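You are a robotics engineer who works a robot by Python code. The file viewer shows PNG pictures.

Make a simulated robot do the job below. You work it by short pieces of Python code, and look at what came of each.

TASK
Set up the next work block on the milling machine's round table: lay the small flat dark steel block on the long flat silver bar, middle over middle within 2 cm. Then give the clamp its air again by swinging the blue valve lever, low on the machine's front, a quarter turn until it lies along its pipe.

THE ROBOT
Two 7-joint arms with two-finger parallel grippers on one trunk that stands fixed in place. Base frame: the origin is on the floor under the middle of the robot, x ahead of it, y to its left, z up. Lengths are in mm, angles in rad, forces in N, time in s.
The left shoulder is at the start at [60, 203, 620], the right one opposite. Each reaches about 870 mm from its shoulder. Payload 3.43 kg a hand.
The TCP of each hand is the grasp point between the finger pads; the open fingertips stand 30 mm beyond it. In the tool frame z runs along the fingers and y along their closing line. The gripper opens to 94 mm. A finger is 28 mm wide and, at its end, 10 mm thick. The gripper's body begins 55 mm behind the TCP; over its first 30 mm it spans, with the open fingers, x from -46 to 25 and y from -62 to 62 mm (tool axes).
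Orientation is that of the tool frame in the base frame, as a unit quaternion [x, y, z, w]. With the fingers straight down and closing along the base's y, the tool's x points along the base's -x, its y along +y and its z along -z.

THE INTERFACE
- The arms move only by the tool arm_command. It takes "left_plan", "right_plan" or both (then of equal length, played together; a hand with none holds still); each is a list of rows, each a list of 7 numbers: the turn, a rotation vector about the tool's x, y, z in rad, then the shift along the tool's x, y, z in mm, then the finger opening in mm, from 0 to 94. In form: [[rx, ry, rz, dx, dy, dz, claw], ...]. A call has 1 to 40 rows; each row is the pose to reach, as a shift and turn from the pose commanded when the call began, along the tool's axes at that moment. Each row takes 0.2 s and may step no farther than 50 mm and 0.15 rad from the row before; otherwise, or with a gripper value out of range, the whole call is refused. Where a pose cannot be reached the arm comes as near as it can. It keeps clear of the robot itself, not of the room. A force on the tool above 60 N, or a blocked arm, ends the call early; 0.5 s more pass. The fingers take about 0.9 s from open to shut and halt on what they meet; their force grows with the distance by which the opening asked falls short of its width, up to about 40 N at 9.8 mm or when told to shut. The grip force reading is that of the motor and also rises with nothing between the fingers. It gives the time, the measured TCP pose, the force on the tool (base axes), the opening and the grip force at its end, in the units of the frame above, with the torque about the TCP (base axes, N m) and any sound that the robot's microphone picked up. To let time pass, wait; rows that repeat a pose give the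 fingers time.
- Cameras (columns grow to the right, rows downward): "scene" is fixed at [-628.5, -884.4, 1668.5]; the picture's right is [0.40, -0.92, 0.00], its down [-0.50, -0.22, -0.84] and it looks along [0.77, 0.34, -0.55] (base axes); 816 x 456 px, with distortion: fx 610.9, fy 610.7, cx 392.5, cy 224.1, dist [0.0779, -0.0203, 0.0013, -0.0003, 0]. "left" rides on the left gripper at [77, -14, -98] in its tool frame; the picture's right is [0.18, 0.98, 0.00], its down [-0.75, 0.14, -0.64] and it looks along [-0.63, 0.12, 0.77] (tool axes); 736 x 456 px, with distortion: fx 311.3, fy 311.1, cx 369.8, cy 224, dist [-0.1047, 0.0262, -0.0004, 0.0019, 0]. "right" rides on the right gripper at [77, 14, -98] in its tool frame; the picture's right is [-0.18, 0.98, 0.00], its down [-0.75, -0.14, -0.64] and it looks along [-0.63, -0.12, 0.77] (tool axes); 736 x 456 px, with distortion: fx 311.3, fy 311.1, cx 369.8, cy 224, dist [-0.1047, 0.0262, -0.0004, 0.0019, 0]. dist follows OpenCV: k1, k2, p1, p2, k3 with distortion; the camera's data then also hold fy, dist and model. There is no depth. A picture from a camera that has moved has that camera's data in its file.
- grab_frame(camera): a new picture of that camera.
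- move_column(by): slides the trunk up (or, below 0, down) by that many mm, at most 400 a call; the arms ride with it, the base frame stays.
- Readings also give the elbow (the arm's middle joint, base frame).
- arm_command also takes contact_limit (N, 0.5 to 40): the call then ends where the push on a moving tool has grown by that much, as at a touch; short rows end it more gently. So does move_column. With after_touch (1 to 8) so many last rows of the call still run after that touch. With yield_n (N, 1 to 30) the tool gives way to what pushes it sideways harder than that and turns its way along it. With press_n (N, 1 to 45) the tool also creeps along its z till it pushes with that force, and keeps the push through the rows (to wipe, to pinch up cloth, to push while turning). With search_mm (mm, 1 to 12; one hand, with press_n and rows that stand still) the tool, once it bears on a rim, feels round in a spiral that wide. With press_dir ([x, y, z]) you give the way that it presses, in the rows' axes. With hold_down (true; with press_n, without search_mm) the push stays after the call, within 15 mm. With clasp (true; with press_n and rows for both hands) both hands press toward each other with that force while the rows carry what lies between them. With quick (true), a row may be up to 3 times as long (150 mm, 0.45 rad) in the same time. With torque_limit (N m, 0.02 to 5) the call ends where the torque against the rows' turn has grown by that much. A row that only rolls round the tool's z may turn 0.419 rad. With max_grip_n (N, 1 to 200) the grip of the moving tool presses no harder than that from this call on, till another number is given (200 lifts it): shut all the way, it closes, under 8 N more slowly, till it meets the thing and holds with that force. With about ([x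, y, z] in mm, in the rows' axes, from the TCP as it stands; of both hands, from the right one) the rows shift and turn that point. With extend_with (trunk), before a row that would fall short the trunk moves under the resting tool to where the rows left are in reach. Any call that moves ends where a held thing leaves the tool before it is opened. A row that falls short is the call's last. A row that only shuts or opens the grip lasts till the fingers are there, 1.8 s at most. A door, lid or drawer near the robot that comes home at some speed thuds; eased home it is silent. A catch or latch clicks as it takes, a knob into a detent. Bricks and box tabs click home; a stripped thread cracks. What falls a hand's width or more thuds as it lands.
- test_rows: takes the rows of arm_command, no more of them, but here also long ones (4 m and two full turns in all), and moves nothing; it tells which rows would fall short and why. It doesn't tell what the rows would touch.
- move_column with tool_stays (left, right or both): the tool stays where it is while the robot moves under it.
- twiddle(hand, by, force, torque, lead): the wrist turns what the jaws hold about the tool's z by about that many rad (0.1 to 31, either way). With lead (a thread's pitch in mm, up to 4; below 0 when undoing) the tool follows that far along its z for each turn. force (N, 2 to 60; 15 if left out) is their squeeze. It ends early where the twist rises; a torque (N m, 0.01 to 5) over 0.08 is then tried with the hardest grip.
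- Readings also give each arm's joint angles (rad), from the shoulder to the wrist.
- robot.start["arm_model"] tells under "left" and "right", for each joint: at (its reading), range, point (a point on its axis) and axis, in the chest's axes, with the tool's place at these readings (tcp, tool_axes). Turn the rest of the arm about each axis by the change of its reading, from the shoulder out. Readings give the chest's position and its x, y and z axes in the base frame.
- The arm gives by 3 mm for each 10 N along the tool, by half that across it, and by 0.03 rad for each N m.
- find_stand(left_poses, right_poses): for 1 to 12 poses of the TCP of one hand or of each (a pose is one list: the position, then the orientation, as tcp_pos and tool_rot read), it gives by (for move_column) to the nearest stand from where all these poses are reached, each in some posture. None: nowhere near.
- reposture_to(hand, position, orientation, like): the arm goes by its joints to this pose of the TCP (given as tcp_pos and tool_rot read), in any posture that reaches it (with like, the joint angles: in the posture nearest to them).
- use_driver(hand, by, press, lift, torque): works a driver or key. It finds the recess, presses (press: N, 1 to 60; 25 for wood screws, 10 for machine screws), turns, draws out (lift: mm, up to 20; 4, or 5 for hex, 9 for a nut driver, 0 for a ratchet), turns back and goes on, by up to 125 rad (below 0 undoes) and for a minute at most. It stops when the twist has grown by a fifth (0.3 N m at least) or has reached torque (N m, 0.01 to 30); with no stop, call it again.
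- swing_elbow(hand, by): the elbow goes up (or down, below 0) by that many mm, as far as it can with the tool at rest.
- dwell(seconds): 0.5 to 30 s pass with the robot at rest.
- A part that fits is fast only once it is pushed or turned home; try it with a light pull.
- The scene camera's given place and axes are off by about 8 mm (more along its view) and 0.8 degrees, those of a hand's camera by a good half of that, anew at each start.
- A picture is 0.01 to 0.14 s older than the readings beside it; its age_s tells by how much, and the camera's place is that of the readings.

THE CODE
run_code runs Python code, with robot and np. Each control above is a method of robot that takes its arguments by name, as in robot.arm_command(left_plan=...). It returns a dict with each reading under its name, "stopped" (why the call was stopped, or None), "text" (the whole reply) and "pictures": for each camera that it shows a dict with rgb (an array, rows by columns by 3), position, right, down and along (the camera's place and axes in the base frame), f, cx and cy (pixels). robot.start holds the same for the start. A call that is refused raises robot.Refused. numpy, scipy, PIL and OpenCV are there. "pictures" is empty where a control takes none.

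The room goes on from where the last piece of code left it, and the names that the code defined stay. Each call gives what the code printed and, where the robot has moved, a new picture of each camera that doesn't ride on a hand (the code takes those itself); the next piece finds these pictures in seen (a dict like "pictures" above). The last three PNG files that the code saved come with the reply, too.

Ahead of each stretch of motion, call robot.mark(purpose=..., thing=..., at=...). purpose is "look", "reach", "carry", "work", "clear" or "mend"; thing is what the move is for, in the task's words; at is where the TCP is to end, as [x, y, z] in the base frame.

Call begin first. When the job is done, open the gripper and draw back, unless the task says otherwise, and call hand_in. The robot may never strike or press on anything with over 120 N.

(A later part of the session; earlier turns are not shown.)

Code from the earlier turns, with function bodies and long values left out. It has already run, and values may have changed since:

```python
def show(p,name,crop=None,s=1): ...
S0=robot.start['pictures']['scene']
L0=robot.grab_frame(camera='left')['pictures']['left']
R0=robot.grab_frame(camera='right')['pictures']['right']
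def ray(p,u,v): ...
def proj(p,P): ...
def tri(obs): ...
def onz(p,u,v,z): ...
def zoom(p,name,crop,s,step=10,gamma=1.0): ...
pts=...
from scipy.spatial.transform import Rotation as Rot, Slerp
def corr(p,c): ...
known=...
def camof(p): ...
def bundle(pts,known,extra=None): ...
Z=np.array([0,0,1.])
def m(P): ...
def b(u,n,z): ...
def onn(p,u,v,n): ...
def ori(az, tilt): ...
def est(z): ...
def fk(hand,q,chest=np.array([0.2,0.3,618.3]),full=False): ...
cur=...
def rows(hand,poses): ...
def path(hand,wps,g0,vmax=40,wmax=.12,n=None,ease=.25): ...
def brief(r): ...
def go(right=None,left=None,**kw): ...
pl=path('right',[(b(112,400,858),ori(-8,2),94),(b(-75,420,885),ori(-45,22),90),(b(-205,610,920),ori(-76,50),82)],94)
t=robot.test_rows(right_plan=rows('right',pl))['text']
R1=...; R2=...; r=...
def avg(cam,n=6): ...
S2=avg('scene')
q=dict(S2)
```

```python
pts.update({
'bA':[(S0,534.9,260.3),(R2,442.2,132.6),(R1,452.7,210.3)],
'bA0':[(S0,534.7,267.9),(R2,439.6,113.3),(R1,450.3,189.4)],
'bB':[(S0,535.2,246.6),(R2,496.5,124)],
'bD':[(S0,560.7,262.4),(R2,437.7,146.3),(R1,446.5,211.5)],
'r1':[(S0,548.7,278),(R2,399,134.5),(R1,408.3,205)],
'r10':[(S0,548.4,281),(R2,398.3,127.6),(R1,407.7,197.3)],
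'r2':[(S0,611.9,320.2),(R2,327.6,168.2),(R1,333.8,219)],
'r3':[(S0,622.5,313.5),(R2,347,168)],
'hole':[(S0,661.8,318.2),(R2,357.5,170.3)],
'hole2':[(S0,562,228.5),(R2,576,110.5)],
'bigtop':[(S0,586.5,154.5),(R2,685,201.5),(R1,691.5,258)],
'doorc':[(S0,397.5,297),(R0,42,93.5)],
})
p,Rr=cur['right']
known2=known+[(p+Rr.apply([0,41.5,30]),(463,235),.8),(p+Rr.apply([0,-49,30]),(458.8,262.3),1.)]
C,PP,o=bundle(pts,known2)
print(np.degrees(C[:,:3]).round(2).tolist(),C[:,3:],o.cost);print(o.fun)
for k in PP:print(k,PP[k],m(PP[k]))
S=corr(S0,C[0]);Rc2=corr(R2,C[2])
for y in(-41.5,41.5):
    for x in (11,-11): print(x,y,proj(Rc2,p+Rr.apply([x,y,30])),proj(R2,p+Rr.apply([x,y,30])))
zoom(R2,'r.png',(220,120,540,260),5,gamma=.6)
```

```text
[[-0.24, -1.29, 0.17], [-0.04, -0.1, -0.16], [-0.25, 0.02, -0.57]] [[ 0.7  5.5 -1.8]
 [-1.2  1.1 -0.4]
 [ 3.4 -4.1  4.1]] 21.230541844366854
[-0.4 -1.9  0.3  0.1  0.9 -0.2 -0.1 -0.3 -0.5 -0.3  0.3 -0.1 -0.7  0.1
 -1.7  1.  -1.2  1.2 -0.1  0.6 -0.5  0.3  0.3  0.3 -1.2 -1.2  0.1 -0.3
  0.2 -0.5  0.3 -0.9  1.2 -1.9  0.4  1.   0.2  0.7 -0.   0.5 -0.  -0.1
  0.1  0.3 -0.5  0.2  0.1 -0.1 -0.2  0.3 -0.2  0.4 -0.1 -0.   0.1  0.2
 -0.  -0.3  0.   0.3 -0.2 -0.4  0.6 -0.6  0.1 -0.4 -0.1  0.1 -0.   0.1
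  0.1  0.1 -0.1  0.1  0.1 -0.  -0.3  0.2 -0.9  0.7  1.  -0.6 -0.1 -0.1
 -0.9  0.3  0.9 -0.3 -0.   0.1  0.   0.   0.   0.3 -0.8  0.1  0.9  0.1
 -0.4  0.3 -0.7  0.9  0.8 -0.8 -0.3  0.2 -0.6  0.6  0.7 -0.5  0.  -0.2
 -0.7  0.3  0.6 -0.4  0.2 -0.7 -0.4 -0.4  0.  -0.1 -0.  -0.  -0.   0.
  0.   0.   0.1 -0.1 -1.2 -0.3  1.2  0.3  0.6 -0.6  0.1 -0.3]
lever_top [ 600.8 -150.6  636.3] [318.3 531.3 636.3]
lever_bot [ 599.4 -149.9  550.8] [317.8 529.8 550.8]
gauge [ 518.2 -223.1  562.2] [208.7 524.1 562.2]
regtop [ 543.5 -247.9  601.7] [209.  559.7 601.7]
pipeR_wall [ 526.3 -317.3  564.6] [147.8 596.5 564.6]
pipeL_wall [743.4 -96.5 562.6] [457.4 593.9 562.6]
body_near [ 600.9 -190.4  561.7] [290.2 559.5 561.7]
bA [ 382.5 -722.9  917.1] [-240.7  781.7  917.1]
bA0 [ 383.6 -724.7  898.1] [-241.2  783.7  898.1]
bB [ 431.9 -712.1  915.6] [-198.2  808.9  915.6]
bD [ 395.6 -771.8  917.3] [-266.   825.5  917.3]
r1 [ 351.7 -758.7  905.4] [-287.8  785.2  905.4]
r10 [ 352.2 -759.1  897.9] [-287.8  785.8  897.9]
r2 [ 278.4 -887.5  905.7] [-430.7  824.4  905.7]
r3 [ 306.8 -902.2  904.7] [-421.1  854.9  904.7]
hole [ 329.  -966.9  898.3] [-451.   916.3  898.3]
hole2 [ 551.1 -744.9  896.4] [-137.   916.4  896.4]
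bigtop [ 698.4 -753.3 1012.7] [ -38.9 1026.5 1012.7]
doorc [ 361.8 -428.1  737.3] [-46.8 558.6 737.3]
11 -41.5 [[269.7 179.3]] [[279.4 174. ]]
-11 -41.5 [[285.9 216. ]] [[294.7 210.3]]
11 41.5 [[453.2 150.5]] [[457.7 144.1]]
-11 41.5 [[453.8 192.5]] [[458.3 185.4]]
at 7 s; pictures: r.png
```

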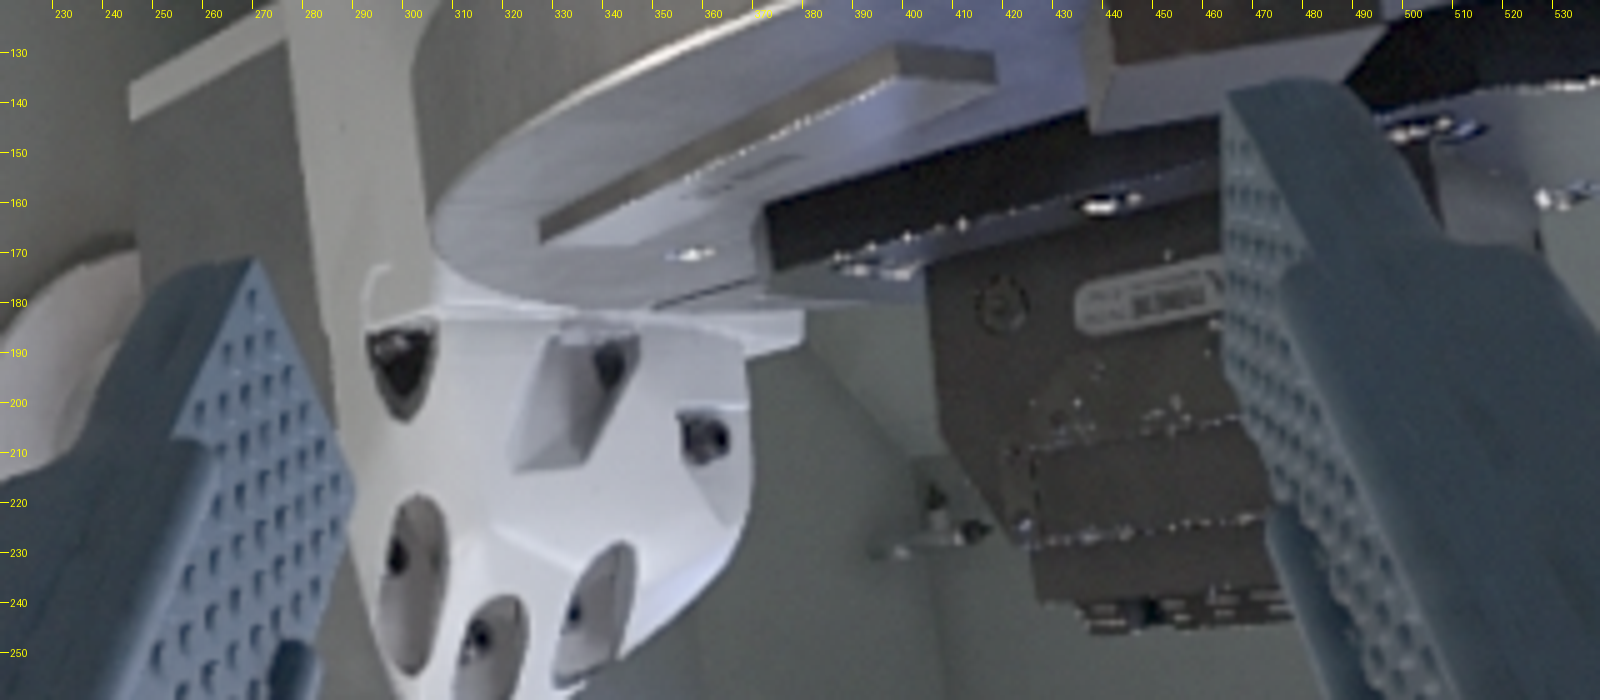

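```python
def toolcam(p,tcp,R):
    q=dict(p);Ri=R.inv()
    q['position']=Ri.apply(np.array(p['position'])-tcp)
    for k in('right','down','along'):q[k]=Ri.apply(p[k])
    return q
TR=toolcam(R0,np.array(robot.start['right_tcp_pos']),Rot.from_quat(robot.start['right_tool_rot']))
TR2=toolcam(R2,*cur['right'])
TL=toolcam(L0,np.array(robot.start['left_tcp_pos']),Rot.from_quat(robot.start['left_tool_rot']))
print(TR['position'],TR2['position'],TL['position'],(TR['along']*1000),(TR2['along']*1000))
FT=[(TR2,2,[1,-41.5],(270.5,171.3)),(TR2,2,[-1,-41.5],(290.7,217.7)),(TR2,2,[1,41.5],(464.7,137.7)),(TR2,2,[-1,41.5],(464.3,192)),
    (TL,1,[1,-47],(273.3,127.7)),(TL,1,[-1,-47],(273,182)),(TL,1,[1,47],(476,163)),(TL,1,[-1,47],(456.7,208))]
for w,zt in((14,30),(13.5,27),(13.5,25),(13,23)):
    def extra(C,P):
        r=[]
        for T,i,(sx,y),uv in FT:r+=list((proj(corr(T,C[i]),[sx*w,y,zt])[0]-uv)/2)
        zs=np.array([P[k][2] for k in('bA0','r10','hole','hole2')]);r+=list((zs-zs.mean())/.7)
        zs=np.array([P[k][2] for k in('bA','bB','bD')]);r+=list((zs-zs.mean())/.3)
        zs=np.array([P[k][2] for k in('r1','r2','r3')]);r+=list((zs-zs.mean())/.3)
        return r
    C_,PP_,o=bundle(pts,known2,extra)
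    print(w,zt,round(o.cost,1),np.degrees(C_[1:,:3]).round(2).tolist(),C_[1:,3:].round(1).tolist(),'blk',(PP_['bB']+PP_['bD'])/2,'bar',(PP_['r1']+PP_['r3'])/2,'table',PP_['bA0'][2].round(1),'lever',m(PP_['lever_top']))
    if zt==25:C,PP=C_,PP_
for k in PP:print(k,PP[k],m(PP[k]))
for a,c in(('bB','bA'),('bD','bA'),('r1','r2'),('r3','r2')):
    d=PP[a]-PP[c];print(a,c,np.linalg.norm(d).round(1),np.degrees(np.arctan2(d[1],d[0])).round(1))
```

```text
[ 77.4  13.2 -96.7] [ 77.1  14.5 -96.7] [ 77.  -13.5 -98.7] [-631.9 -117.4  766. ] [-631.  -118.8  766.6]
14 30 29.5 [[-0.11, -0.25, -0.11], [-0.18, 0.29, -0.3]] [[-1.5, 2.2, 0.9], [-0.3, -2.6, 8.1]] blk [ 411.  -743.8  918.4] bar [ 327.5 -832.5  906.5] table 899.5 lever [318.2 534.4 635.7]
13.5 27 29.1 [[-0.1, -0.2, -0.07], [-0.13, 0.26, -0.3]] [[-1.7, 4.0, -0.6], [-0.2, -0.8, 7.1]] blk [ 410.8 -743.3  919.8] bar [ 327.2 -832.1  907.9] table 900.9 lever [318.6 535.  637.1]
13.5 25 30.5 [[-0.11, -0.17, -0.04], [-0.11, 0.23, -0.3]] [[-1.8, 5.2, -1.9], [-0.1, 0.4, 6.2]] blk [ 410.7 -743.   920.7] bar [ 326.9 -831.7  908.8] table 901.8 lever [318.7 535.3 638.1]
13 23 34.3 [[-0.1, -0.14, -0.02], [-0.07, 0.21, -0.3]] [[-1.9, 6.4, -2.8], [-0.1, 1.6, 5.6]] blk [ 410.7 -742.7  921.7] bar [ 326.7 -831.4  909.7] table 902.7 lever [319.  535.7 639. ]
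lever_top [ 603.9 -153.1  638.1] [318.7 535.3 638.1]
lever_bot [ 602.4 -152.   552.6] [318.5 533.5 552.6]
gauge [ 520.7 -225.1  564.3] [209.  527.4 564.3]
regtop [ 545.9 -250.   604. ] [209.2 562.8 604. ]
pipeR_wall [ 529.  -319.   566.3] [148.5 599.6 566.3]
pipeL_wall [743.2 -99.9 567.5] [454.9 596.2 567.5]
body_near [ 603.6 -192.6  563.7] [290.7 563.  563.7]
bA [ 379.7 -724.5  920.8] [-243.8  780.8  920.8]
bA0 [ 380.9 -726.4  901.8] [-244.3  782.9  901.8]
bB [ 428.5 -712.7  920.6] [-201.   806.9  920.6]
bD [ 393.  -773.3  920.8] [-268.9  824.7  920.8]
r1 [ 349.1 -760.3  908.9] [-290.7  784.5  908.9]
r10 [ 349.5 -760.5  901.6] [-290.6  784.9  901.6]
r2 [ 276.4 -888.6  908.8] [-432.8  823.8  908.8]
r3 [ 304.8 -903.1  908.7] [-423.1  854.1  908.7]
hole [ 327.5 -967.9  901.6] [-452.9  916.   901.6]
hole2 [ 548.5 -745.9  901.3] [-139.6  915.2  901.3]
bigtop [ 695.5 -754.5 1017.8] [ -41.7 1025.3 1017.8]
doorc [ 365.1 -429.6  738.4] [-45.6 561.9 738.4]
bB bA 50.2 13.7
bD bA 50.5 -74.7
r1 r2 147.4 60.5
r3 r2 31.8 -27.2
at 7 s; pictures: none, as the robot has not moved
```

```python
w,zt=14,29
C,PP,o=bundle(pts,known2,extra);S=corr(S0,C[0])
BLK=(PP['bB']+PP['bD'])/2;BAR=(PP['r1']+PP['r3'])/2;print(BLK,BAR)
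print('vise plate edge',m(onz(S,562.5,247,900)),m(onz(S,622,302.5,900)))
def fw(az):return np.array([np.cos(np.radians(az)),np.sin(np.radians(az)),0])
Rg=ori(-75.5,50);G=np.r_[BLK[:2],933.5]-12*fw(-75.5)
pre=G-Rg.apply([0,0,45])+Z*5
for az in(-75.5,-66):
    Rp=ori(az,50);Pp=np.r_[BAR[:2],941.5]-12*fw(az)
    t=robot.test_rows(right_plan=rows('right',[(pre,Rg,72),(G,Rg,72),(G+Z*28,Rg,72),(Pp+Z*20,Rp,72),(Pp,Rp,72)]))['text']
    print(az,np.linalg.norm(Pp+Z*20-Rp.apply([0,0,205])-[59,-202.5,691]),t)
assert t.startswith('every')
pl=path('right',[(pre,Rg,72)],82,vmax=35)
robot.mark(purpose='reach',thing='small flat dark steel block',at=[float(x) for x in G])
r=go(right=pl)
print(pre,m(r['right_elbow']))
R3=avg('right',3)
zoom(R3,'r.png',(200,20,560,300),4,step=20,gamma=.7)
```

```text
[ 410.9 -743.6  918.8] [ 327.4 -832.3  907. ]
vise plate edge [-201.7  876.8  900. ] [-393.5  878.2  900. ]
-75.5 655.895571862546 every row is in reach
-66 653.9405512849385 every row is in reach
stopped: None
t: 8.5
left_tcp_pos: [424.9, 201.8, 969.2]
left_tool_rot: [0.0, 1.0, 0.001, -0.001]
left_wrist_force: [-0.2, 0.3, -0.7]
left_moment: [0.02, -0.02, 0.02]
left_finger_gap: 94.0
left_grip_force: 0.1
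left_joint angles: [-0.534, 0.208, -0.14, 1.072, -0.321, 1.983, 0.283]
left_elbow: [154.0, 265.4, 1018.3]
right_tcp_pos: [401.6, -699.6, 968.8]
right_tool_rot: [0.556, 0.715, -0.256, 0.337]
right_wrist_force: [-0.3, -0.3, -0.6]
right_moment: [-0.01, -0.01, 0.03]
right_finger_gap: 72.0
right_grip_force: 0.1
right_joint angles: [0.265, 0.133, -0.351, 1.004, -0.773, 1.091, 0.702]
right_elbow: [131.9, -349.8, 997.2]
right joints allow a turn about the tool's z of: [2.269, -3.665]
trunk travel left (down, up): [-247.0, 3.0]
chest position: [2.2, -0.5, 690.0]
chest axes: [[1.0, 0.0, -0.0018], [0.0, 1.0, 0.0009], [0.0018, -0.0009, 1.0]]
[ 399.3 -698.6  967.4] [-154.1  340.6  997.2]
at 9 s; pictures: scene, r.png
```

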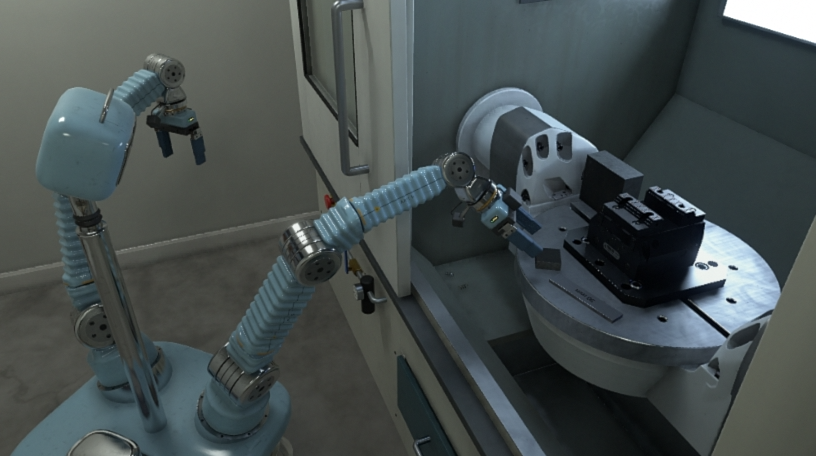

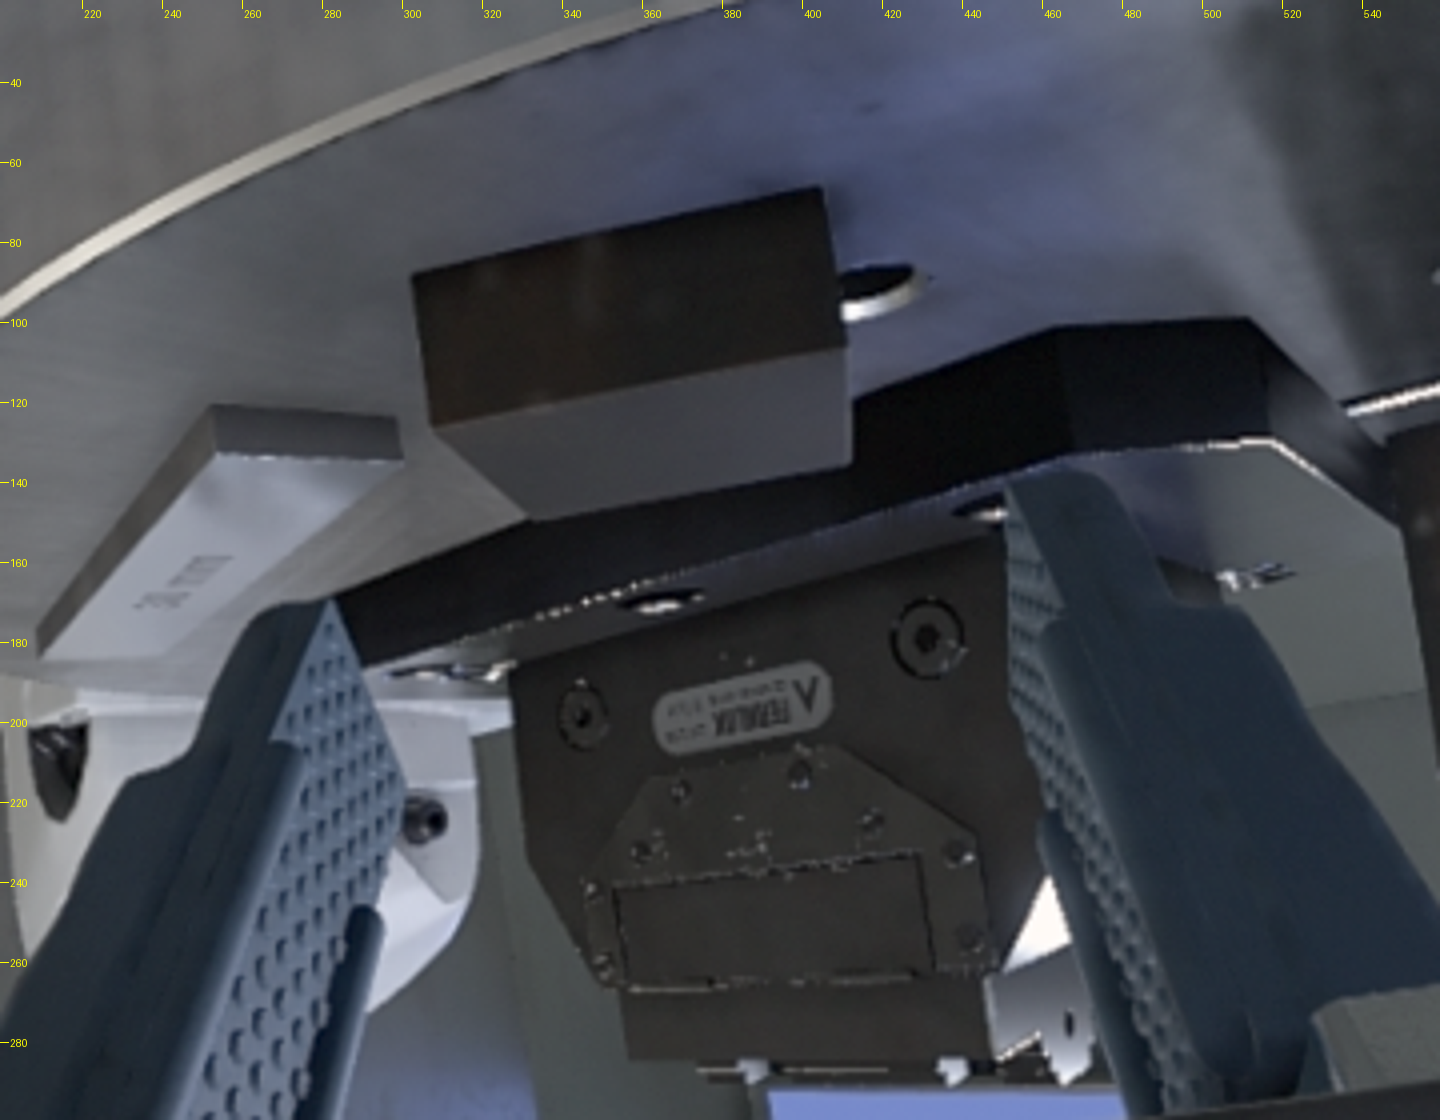

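```python
new={'bA':(307.3,126),'bA0':(302.3,88),'bB':(411.3,105.5),'bD':(332,149.5),'r1':(253.5,132.5),'r10':(252,120.5),'r2':(209.5,184)}
Rc3=corr(R3,C[2])
for k,uv in new.items():
    print(k,proj(Rc3,PP[k]),uv);pts[k].append((R3,*uv))
pts['bC']=[(S0,559.4,248.6),(R3,412,135.5)]
pts['r4']=[(R2,419,136.3),(R1,428.5,203),(R3,300,134.8)]
pts['bB0']=[(R2,493,104.6),(R3,404.7,66),(S0,534,254)]
C,PP,o=bundle(pts,known2,extra);S=corr(S0,C[0])
print(o.cost,np.degrees(C[:,:3]).round(2).tolist(),C[:,3:])
for k in('bA','bB','bC','bD','bA0','bB0','r1','r2','r3','r4','r10'):print(k,PP[k])
BLK=np.mean([PP[k] for k in('bA','bB','bC','bD')],0);BAR=np.mean([PP[k] for k in('r1','r2','r3','r4')],0);print(BLK,BAR)
p=np.array(r['right_tcp_pos']);Rr=Rot.from_quat(r['right_tool_rot'])
for y in(36,-44):
    for x in(14,-14):print(x,y,proj(S,p+Rr.apply([x,y,30])))
zoom(seen['scene'],'s.png',(490,190,580,285),10,gamma=.6)
```

```text
bA [[302.7 120.9]] (307.3, 126)
bA0 [[300.5  82.9]] (302.3, 88)
bB [[413.  100.4]] (411.3, 105.5)
bD [[330.7 146.7]] (332, 149.5)
r1 [[250.6 128.9]] (253.5, 132.5)
r10 [[250.1 116.5]] (252, 120.5)
r2 [[207.  182.2]] (209.5, 184)
40.308561526995476 [[-0.02, -0.92, -0.03], [-0.29, -0.22, -0.22], [-0.61, 0.08, -0.12]] [[ -6.4  10.  -11.9]
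 [ -1.6   2.4   0.2]
 [  0.1  -3.    6.4]]
bA [ 381.2 -728.2  920. ]
bB [ 428.4 -715.1  920. ]
bC [ 441.9 -763.4  920.5]
bD [ 393.6 -776.4  920.1]
bA0 [ 381.5 -729.   901. ]
bB0 [ 428.5 -715.6  901.1]
r1 [ 349.7 -763.2  908.2]
r2 [ 276.2 -892.6  908.3]
r3 [ 304.4 -906.7  908.2]
r4 [ 375.2 -777.4  908.2]
r10 [ 349.8 -763.3  900.9]
[ 411.3 -745.8  920.1] [ 326.4 -835.   908.2]
14 36 [[531.8 235. ]]
-14 36 [[541.9 227.3]]
14 -44 [[532.3 257.6]]
-14 -44 [[543.  249.8]]
at 9 s; pictures: s.png
```

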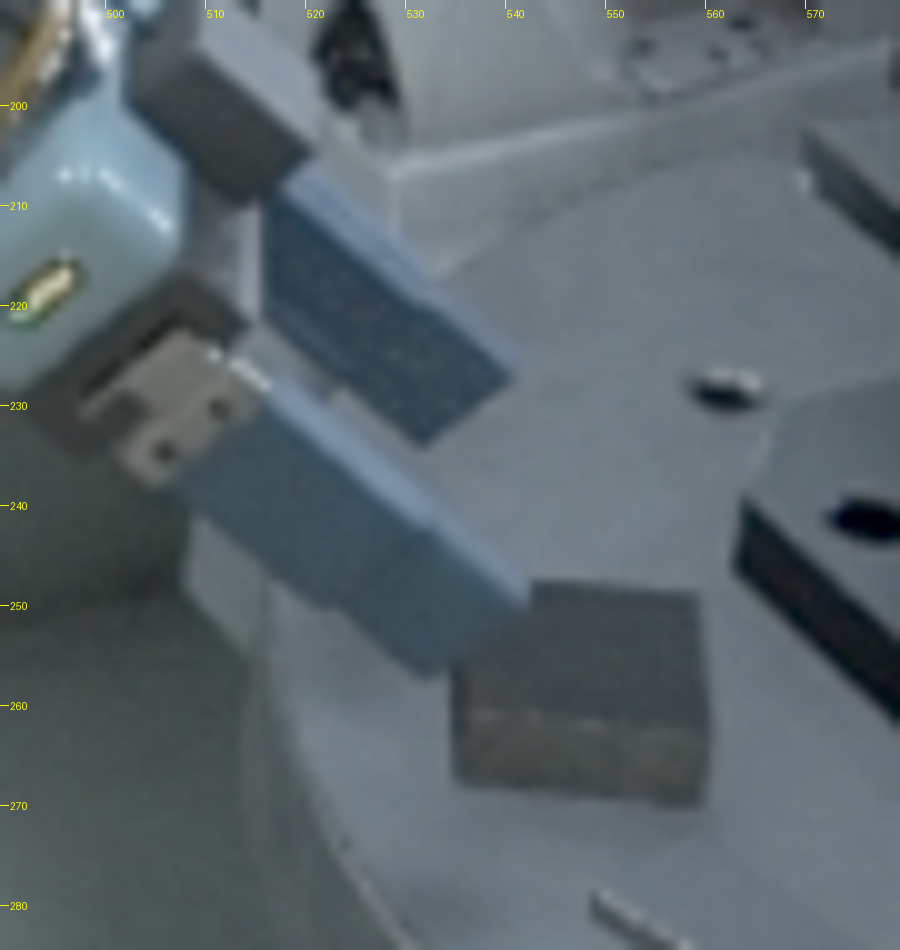

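```python
cur['right']=(0.3*cur['right'][0]+0.7*np.array(r['right_tcp_pos']),cur['right'][1])
Rg=ori(-75,50);G=np.array([411.2,-745.2,934])-12*fw(-75)
pl=path('right',[(G,Rg,72)],72,n=5,ease=.4)
pl+=[(G,Rg,72),(G,Rg,0)]
r=go(right=pl)
print(G)
R4=avg('right',3)
zoom(R4,'r.png',(180,80,560,330),4,step=20,gamma=.7)
```

```text
stopped: None
t: 11.0
left_tcp_pos: [425.1, 201.8, 969.1]
left_tool_rot: [0.0, 1.0, 0.001, -0.001]
left_wrist_force: [-0.3, 0.5, -0.3]
left_mean force: [-0.07, -0.08, 0.1]
left_moment: [-0.02, -0.01, -0.02]
left_finger_gap: 94.0
left_grip_force: 0.0
left_joint angles: [-0.534, 0.209, -0.14, 1.072, -0.321, 1.983, 0.283]
left_elbow: [154.0, 265.4, 1018.3]
right_tcp_pos: [407.1, -735.4, 934.6]
right_tool_rot: [0.553, 0.718, -0.256, 0.336]
right_wrist_force: [1.4, 1.5, -0.5]
right_mean force: [0.1, 0.77, -0.14]
right_moment: [-0.08, 0.0, 0.01]
right_finger_gap: 49.7
right_grip_force: 39.7
right_joint angles: [0.367, 0.201, -0.377, 0.99, -0.668, 0.981, 0.646]
right_elbow: [149.5, -362.4, 984.9]
right joints allow a turn about the tool's z of: [2.443, -3.665]
trunk travel left (down, up): [-247.0, 3.0]
chest position: [2.3, -0.5, 690.0]
chest axes: [[1.0, 0.0, -0.0019], [0.0, 1.0, 0.0009], [0.0019, -0.0009, 1.0]]
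[ 408.1 -733.6  934. ]
at 11 s; pictures: scene, r.png
```

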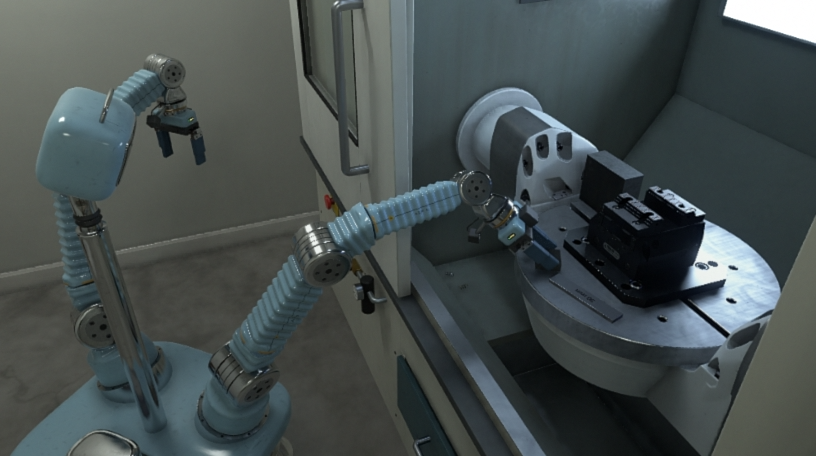

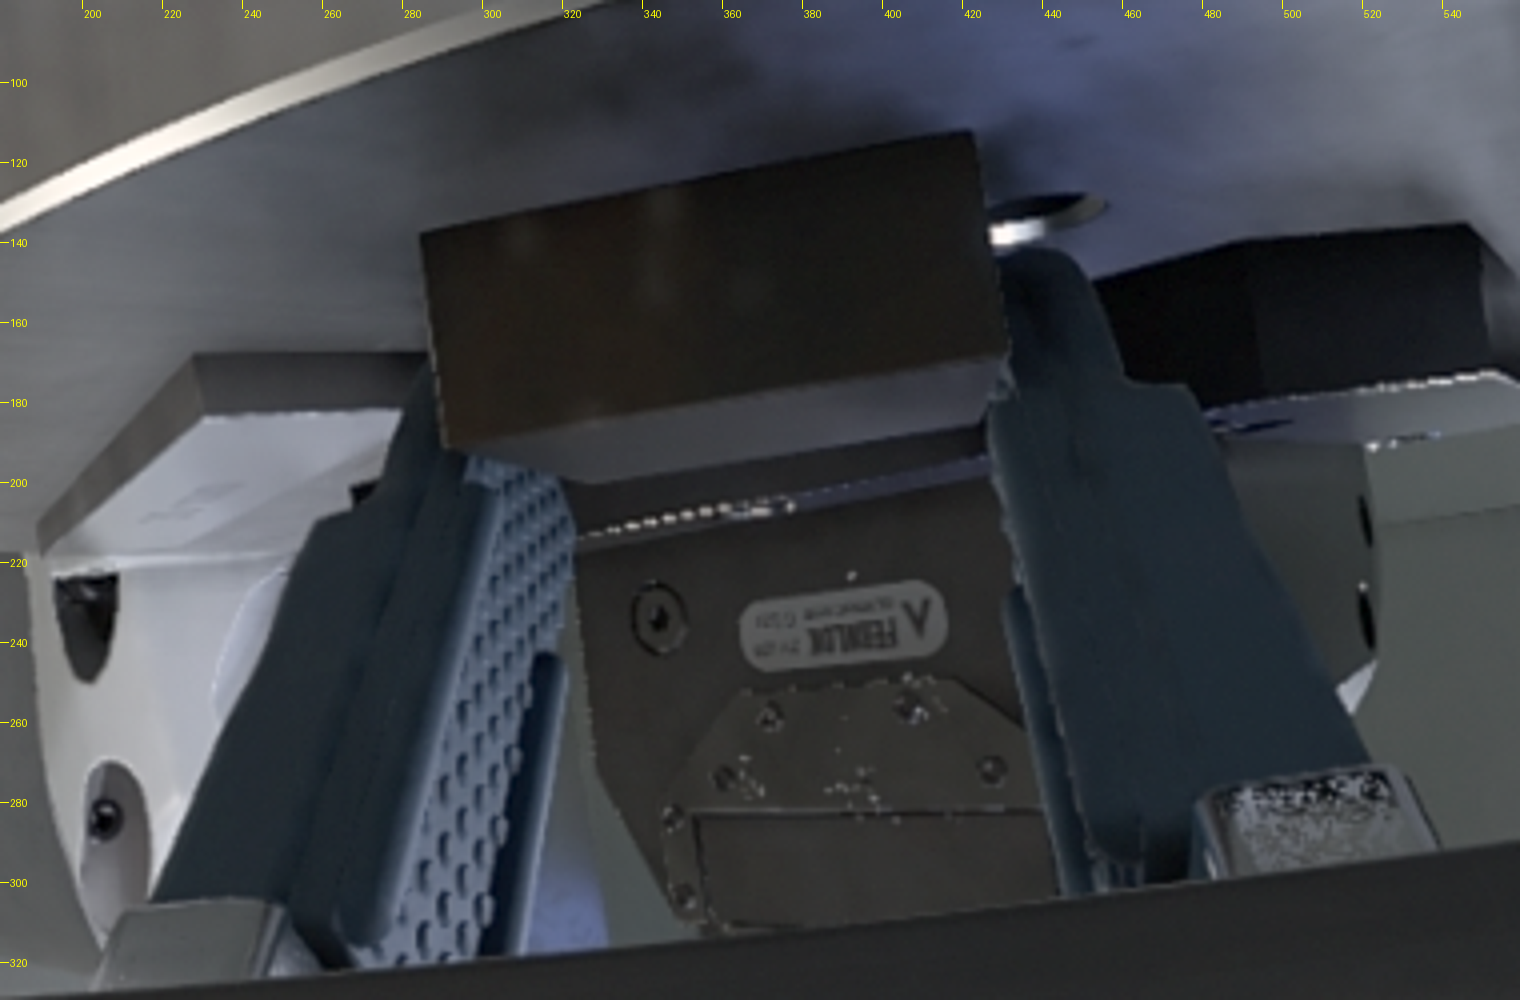

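```python
cur['right']=(0.4*G+0.6*np.array(r['right_tcp_pos']),Rg);G2=cur['right'][0]
Rp=ori(-66,50);Pp=np.array([326.6,-834.2,G2[2]+8])-11*fw(-66)
pl=path('right',[(G2+Z*19+(Pp-G2)*.04,Rg,0),((G2+Pp)/2+Z*22,ori(-70,50),0),(Pp+Z*9,Rp,0)],0,vmax=18,ease=.3)
for p_,R_,g in pl:print(p_)
t=robot.test_rows(right_plan=rows('right',pl))['text'];print(t);assert t.startswith('every')
robot.mark(purpose='carry',thing='small flat dark steel block',at=[float(x) for x in Pp])
r=go(right=pl)
print(Pp)
R5=avg('right',3);S5=avg('scene',4)
zoom(R5,'r.png',(180,50,560,300),4,step=20,gamma=.7)
zoom(S5,'s.png',(525,238,630,330),10,step=5,gamma=.6)
```

```text
[ 407.4 -734.8  936.7]
[ 406.7 -735.5  943.6]
[ 403.6 -738.7  954.1]
[ 393.  -749.9  957.8]
[ 381.5 -761.9  959.5]
[ 370.  -774.   960.3]
[ 358.4 -786.1  960.2]
[ 346.9 -798.2  958.7]
[ 336.1 -809.5  956.2]
[ 328.3 -817.7  953.7]
[ 323.7 -822.6  952. ]
[ 322.1 -824.2  951.4]
every row is in reach
stopped: None
t: 13.8
left_tcp_pos: [426.1, 202.0, 969.2]
left_tool_rot: [0.0, 1.0, 0.001, -0.001]
left_wrist_force: [-0.3, -0.1, 0.0]
left_moment: [0.0, 0.01, -0.02]
left_finger_gap: 94.0
left_grip_force: 0.1
left_joint angles: [-0.532, 0.208, -0.141, 1.072, -0.321, 1.983, 0.281]
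left_elbow: [154.0, 265.4, 1018.3]
right_tcp_pos: [321.4, -823.4, 950.8]
right_tool_rot: [0.497, 0.758, -0.23, 0.355]
right_wrist_force: [-1.2, 0.5, -3.5]
right_moment: [0.07, 0.06, -0.02]
right_finger_gap: 49.7
right_grip_force: 38.8
right_joint angles: [0.855, 0.291, -0.281, 0.665, -0.082, 1.004, 0.016]
right_elbow: [139.8, -411.0, 954.8]
right joints allow a turn about the tool's z of: [3.142, -3.142]
trunk travel left (down, up): [-247.0, 3.0]
chest position: [1.4, -0.3, 690.3]
chest axes: [[1.0, 0.0, -0.0018], [0.0, 1.0, 0.0017], [0.0018, -0.0017, 1.0]]
[ 322.1 -824.2  942.4]
at 14 s; pictures: scene, r.png, s.png
```

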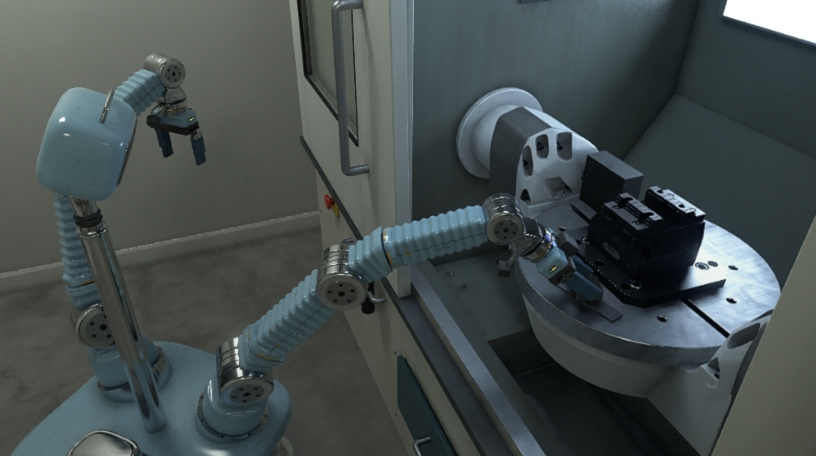

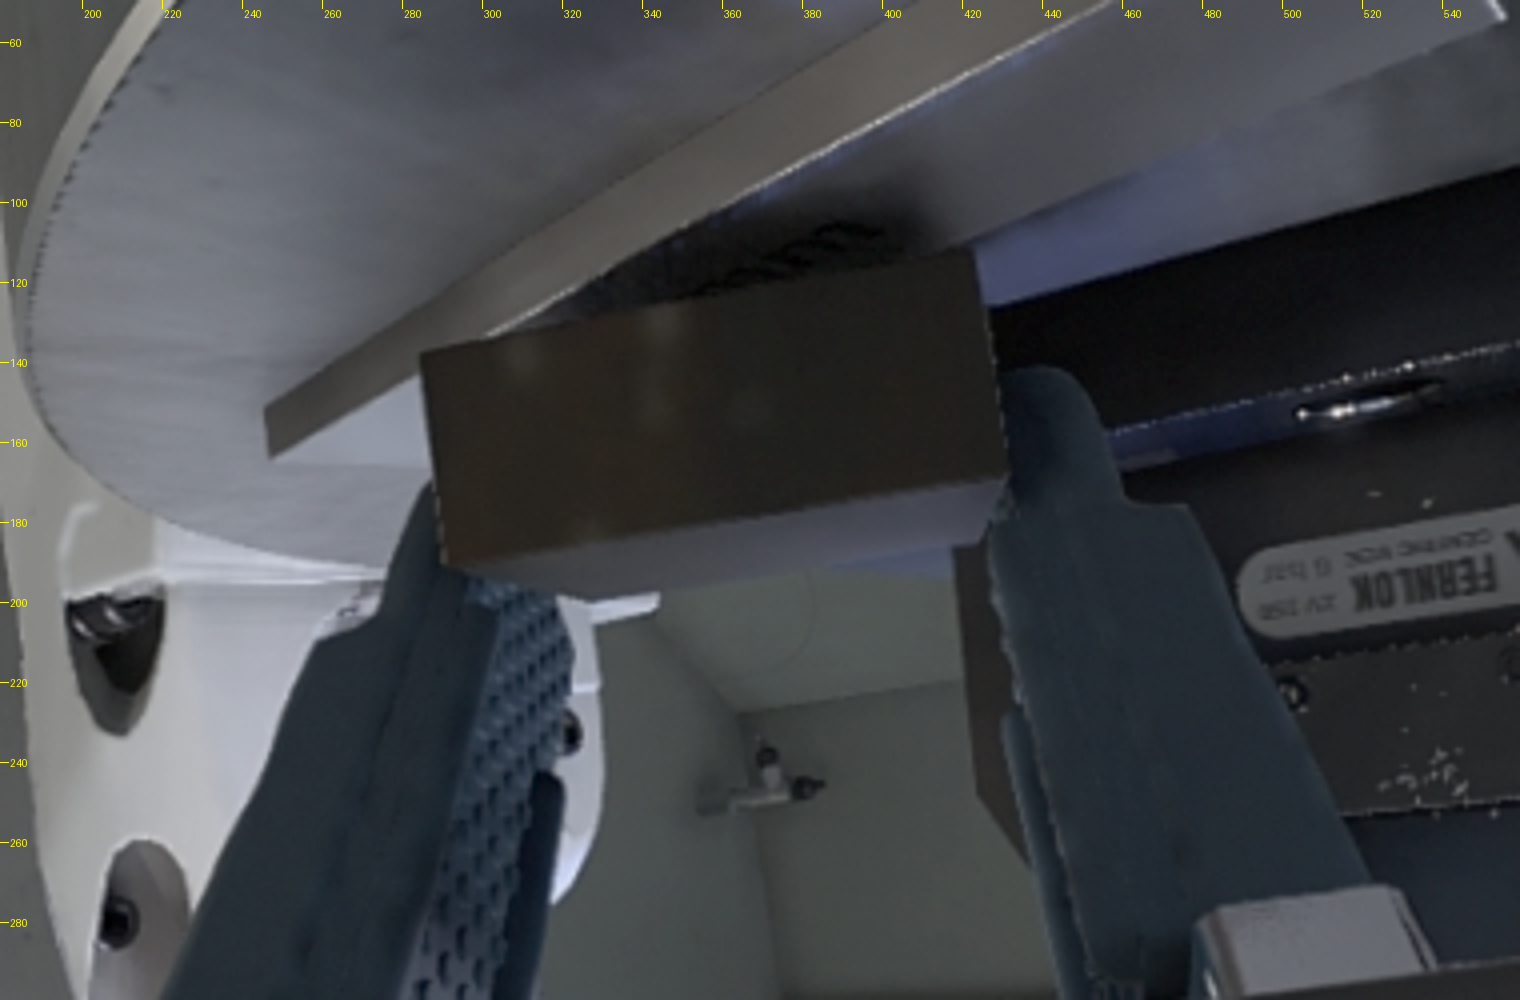

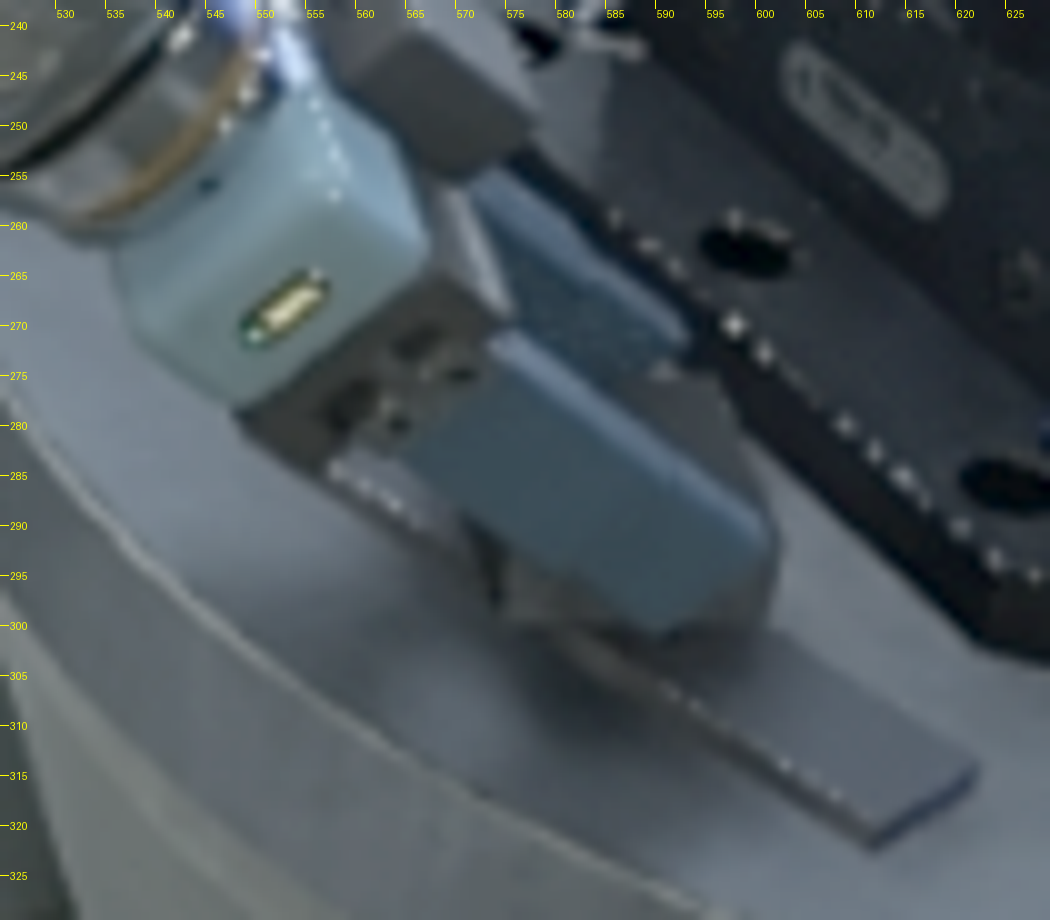

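```python
Rc5=corr(R5,C[2]);print(proj(Rc5,[PP['r2'],PP['r4']]),'seen (247,164),(556,54)')
p0=cur['right'][0]
pl=[(p0-Z*d,Rp,0) for d in (3,5.5,7,8,9,10,11,12)]
r=go(right=pl,contact_limit=4)
R6=avg('right',3)
zoom(R6,'r.png',(180,50,620,300),3.4,step=20,gamma=.7)
```

```text
[[245.3 165.5]
 [557.3  55. ]] seen (247,164),(556,54)
stopped: stopped in row 7 (right hand): the force on the tool changed by as much as was asked; the commanded pose now lies on the row's line, as far along as the tool got
t: 15.6
left_tcp_pos: [426.2, 201.8, 969.1]
left_tool_rot: [0.0, 1.0, 0.001, -0.001]
left_wrist_force: [-0.3, -0.2, -0.1]
left_moment: [0.03, -0.01, -0.04]
left_finger_gap: 94.0
left_grip_force: 0.1
left_joint angles: [-0.532, 0.209, -0.14, 1.072, -0.321, 1.983, 0.281]
left_elbow: [154.0, 265.4, 1018.3]
right_tcp_pos: [321.5, -824.0, 942.9]
right_tool_rot: [0.497, 0.758, -0.23, 0.355]
right_wrist_force: [0.2, 0.4, -2.4]
right_moment: [0.02, 0.05, 0.04]
right_finger_gap: 49.7
right_grip_force: 39.9
right_joint angles: [0.845, 0.269, -0.284, 0.733, -0.093, 0.96, 0.021]
right_elbow: [135.0, -408.4, 961.9]
right joints allow a turn about the tool's z of: [3.142, -3.142]
trunk travel left (down, up): [-247.0, 3.0]
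chest position: [1.5, -0.1, 690.2]
chest axes: [[1.0, 0.0, -0.0018], [0.0, 1.0, 0.0015], [0.0018, -0.0015, 1.0]]
stopped in row 7 (right hand): the force on the tool changed by as much as was asked; the commanded pose now lies on the row's line, as far along as the tool got
at 16 s; pictures: scene, r.png
```

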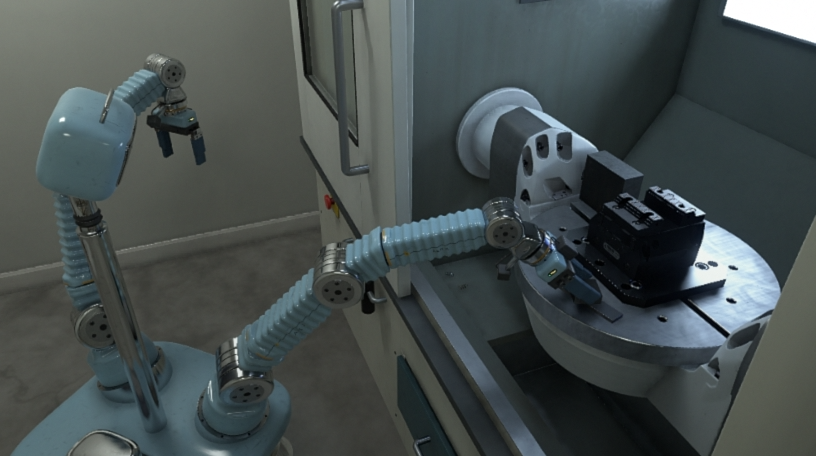

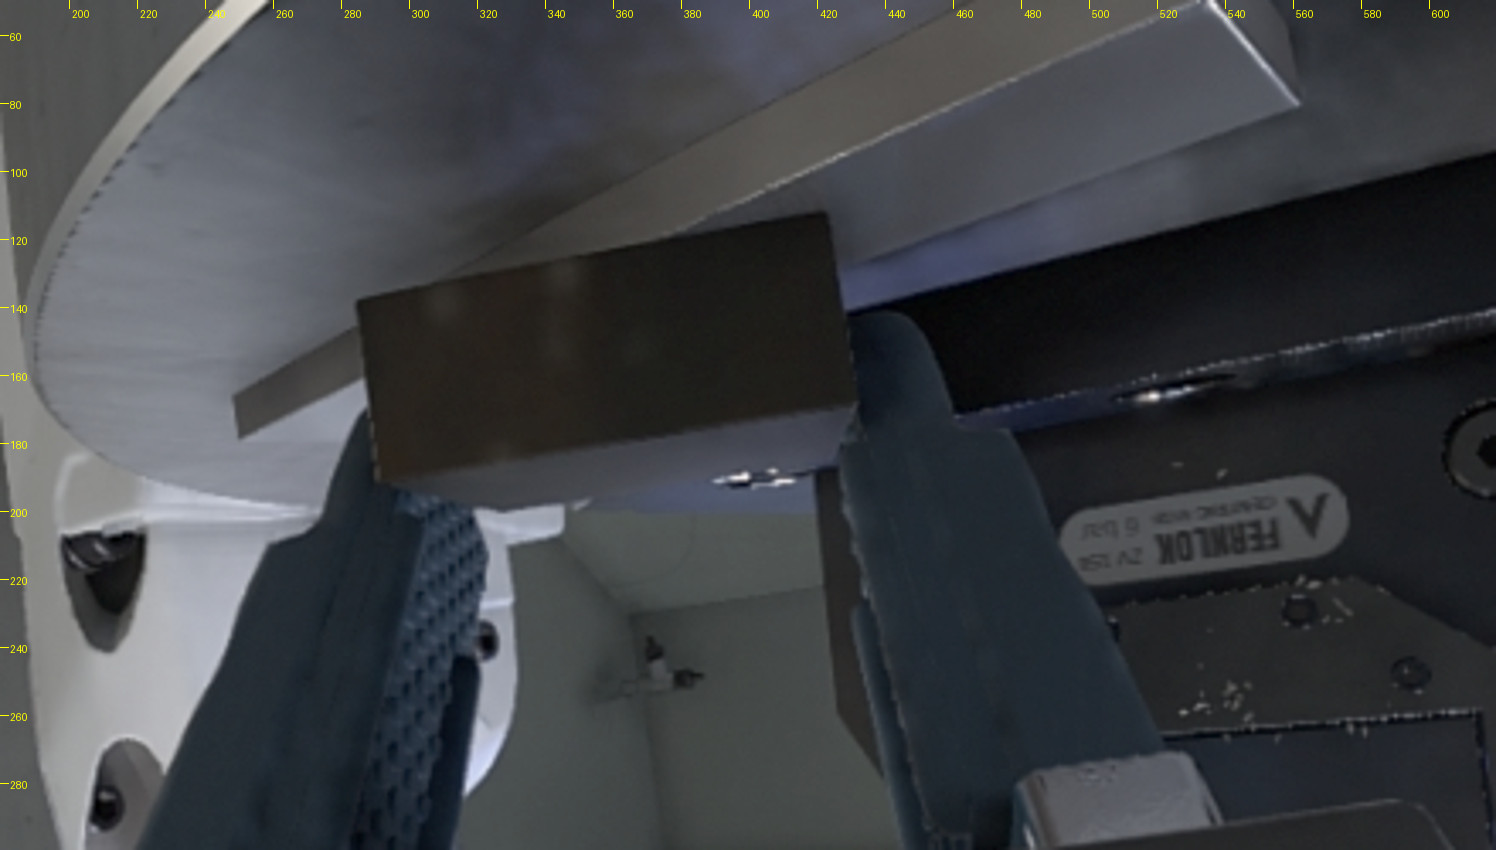

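```python
p0,Rr=cur['right']
end=b(-255,520,1000)
pl=[(p0,Rr,72)]+path('right',[(p0-Rp.apply([0,0,45])+Z*8,Rp,72),(end,ori(-66,42),72)],72,vmax=40)
t=robot.test_rows(right_plan=rows('right',pl))['text'];print(t);assert t.startswith('every')
robot.mark(purpose='clear',thing='small flat dark steel block',at=[float(x) for x in end])
r=go(right=pl)
R7=avg('right',3);S7=avg('scene',5)
zoom(R7,'r.png',(260,100,480,220),6,step=10,gamma=.7)
q=dict(S7);q['rgb']=np.clip((S7['rgb'].astype(float)-15)*2.2,0,255).astype(np.uint8)
zoom(q,'s.png',(535,255,630,330),13,step=5,gamma=.8)
```

```text
every row is in reach
stopped: None
t: 18.7
left_tcp_pos: [424.5, 201.1, 968.3]
left_tool_rot: [0.0, 1.0, 0.0, -0.001]
left_wrist_force: [-0.7, 0.5, 0.0]
left_moment: [-0.03, 0.03, -0.03]
left_finger_gap: 94.0
left_grip_force: 0.0
left_joint angles: [-0.532, 0.211, -0.141, 1.068, -0.321, 1.983, 0.281]
left_elbow: [154.1, 268.2, 1016.8]
right_tcp_pos: [186.0, -547.1, 1001.6]
right_tool_rot: [0.506, 0.784, -0.195, 0.302]
right_wrist_force: [-0.4, 0.2, -0.4]
right_moment: [-0.03, 0.02, -0.02]
right_finger_gap: 72.4
right_grip_force: 0.0
right_joint angles: [0.702, -0.592, 0.023, 1.58, -0.517, 1.222, 0.344]
right_elbow: [-61.1, -209.5, 1014.0]
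right joints allow a turn about the tool's z of: [3.665, -3.665]
trunk travel left (down, up): [-247.0, 3.0]
chest position: [0.1, -0.5, 690.8]
chest axes: [[1.0, 0.0, -0.001], [0.0, 1.0, 0.0003], [0.001, -0.0003, 1.0]]
at 19 s; pictures: scene, r.png, s.png
```

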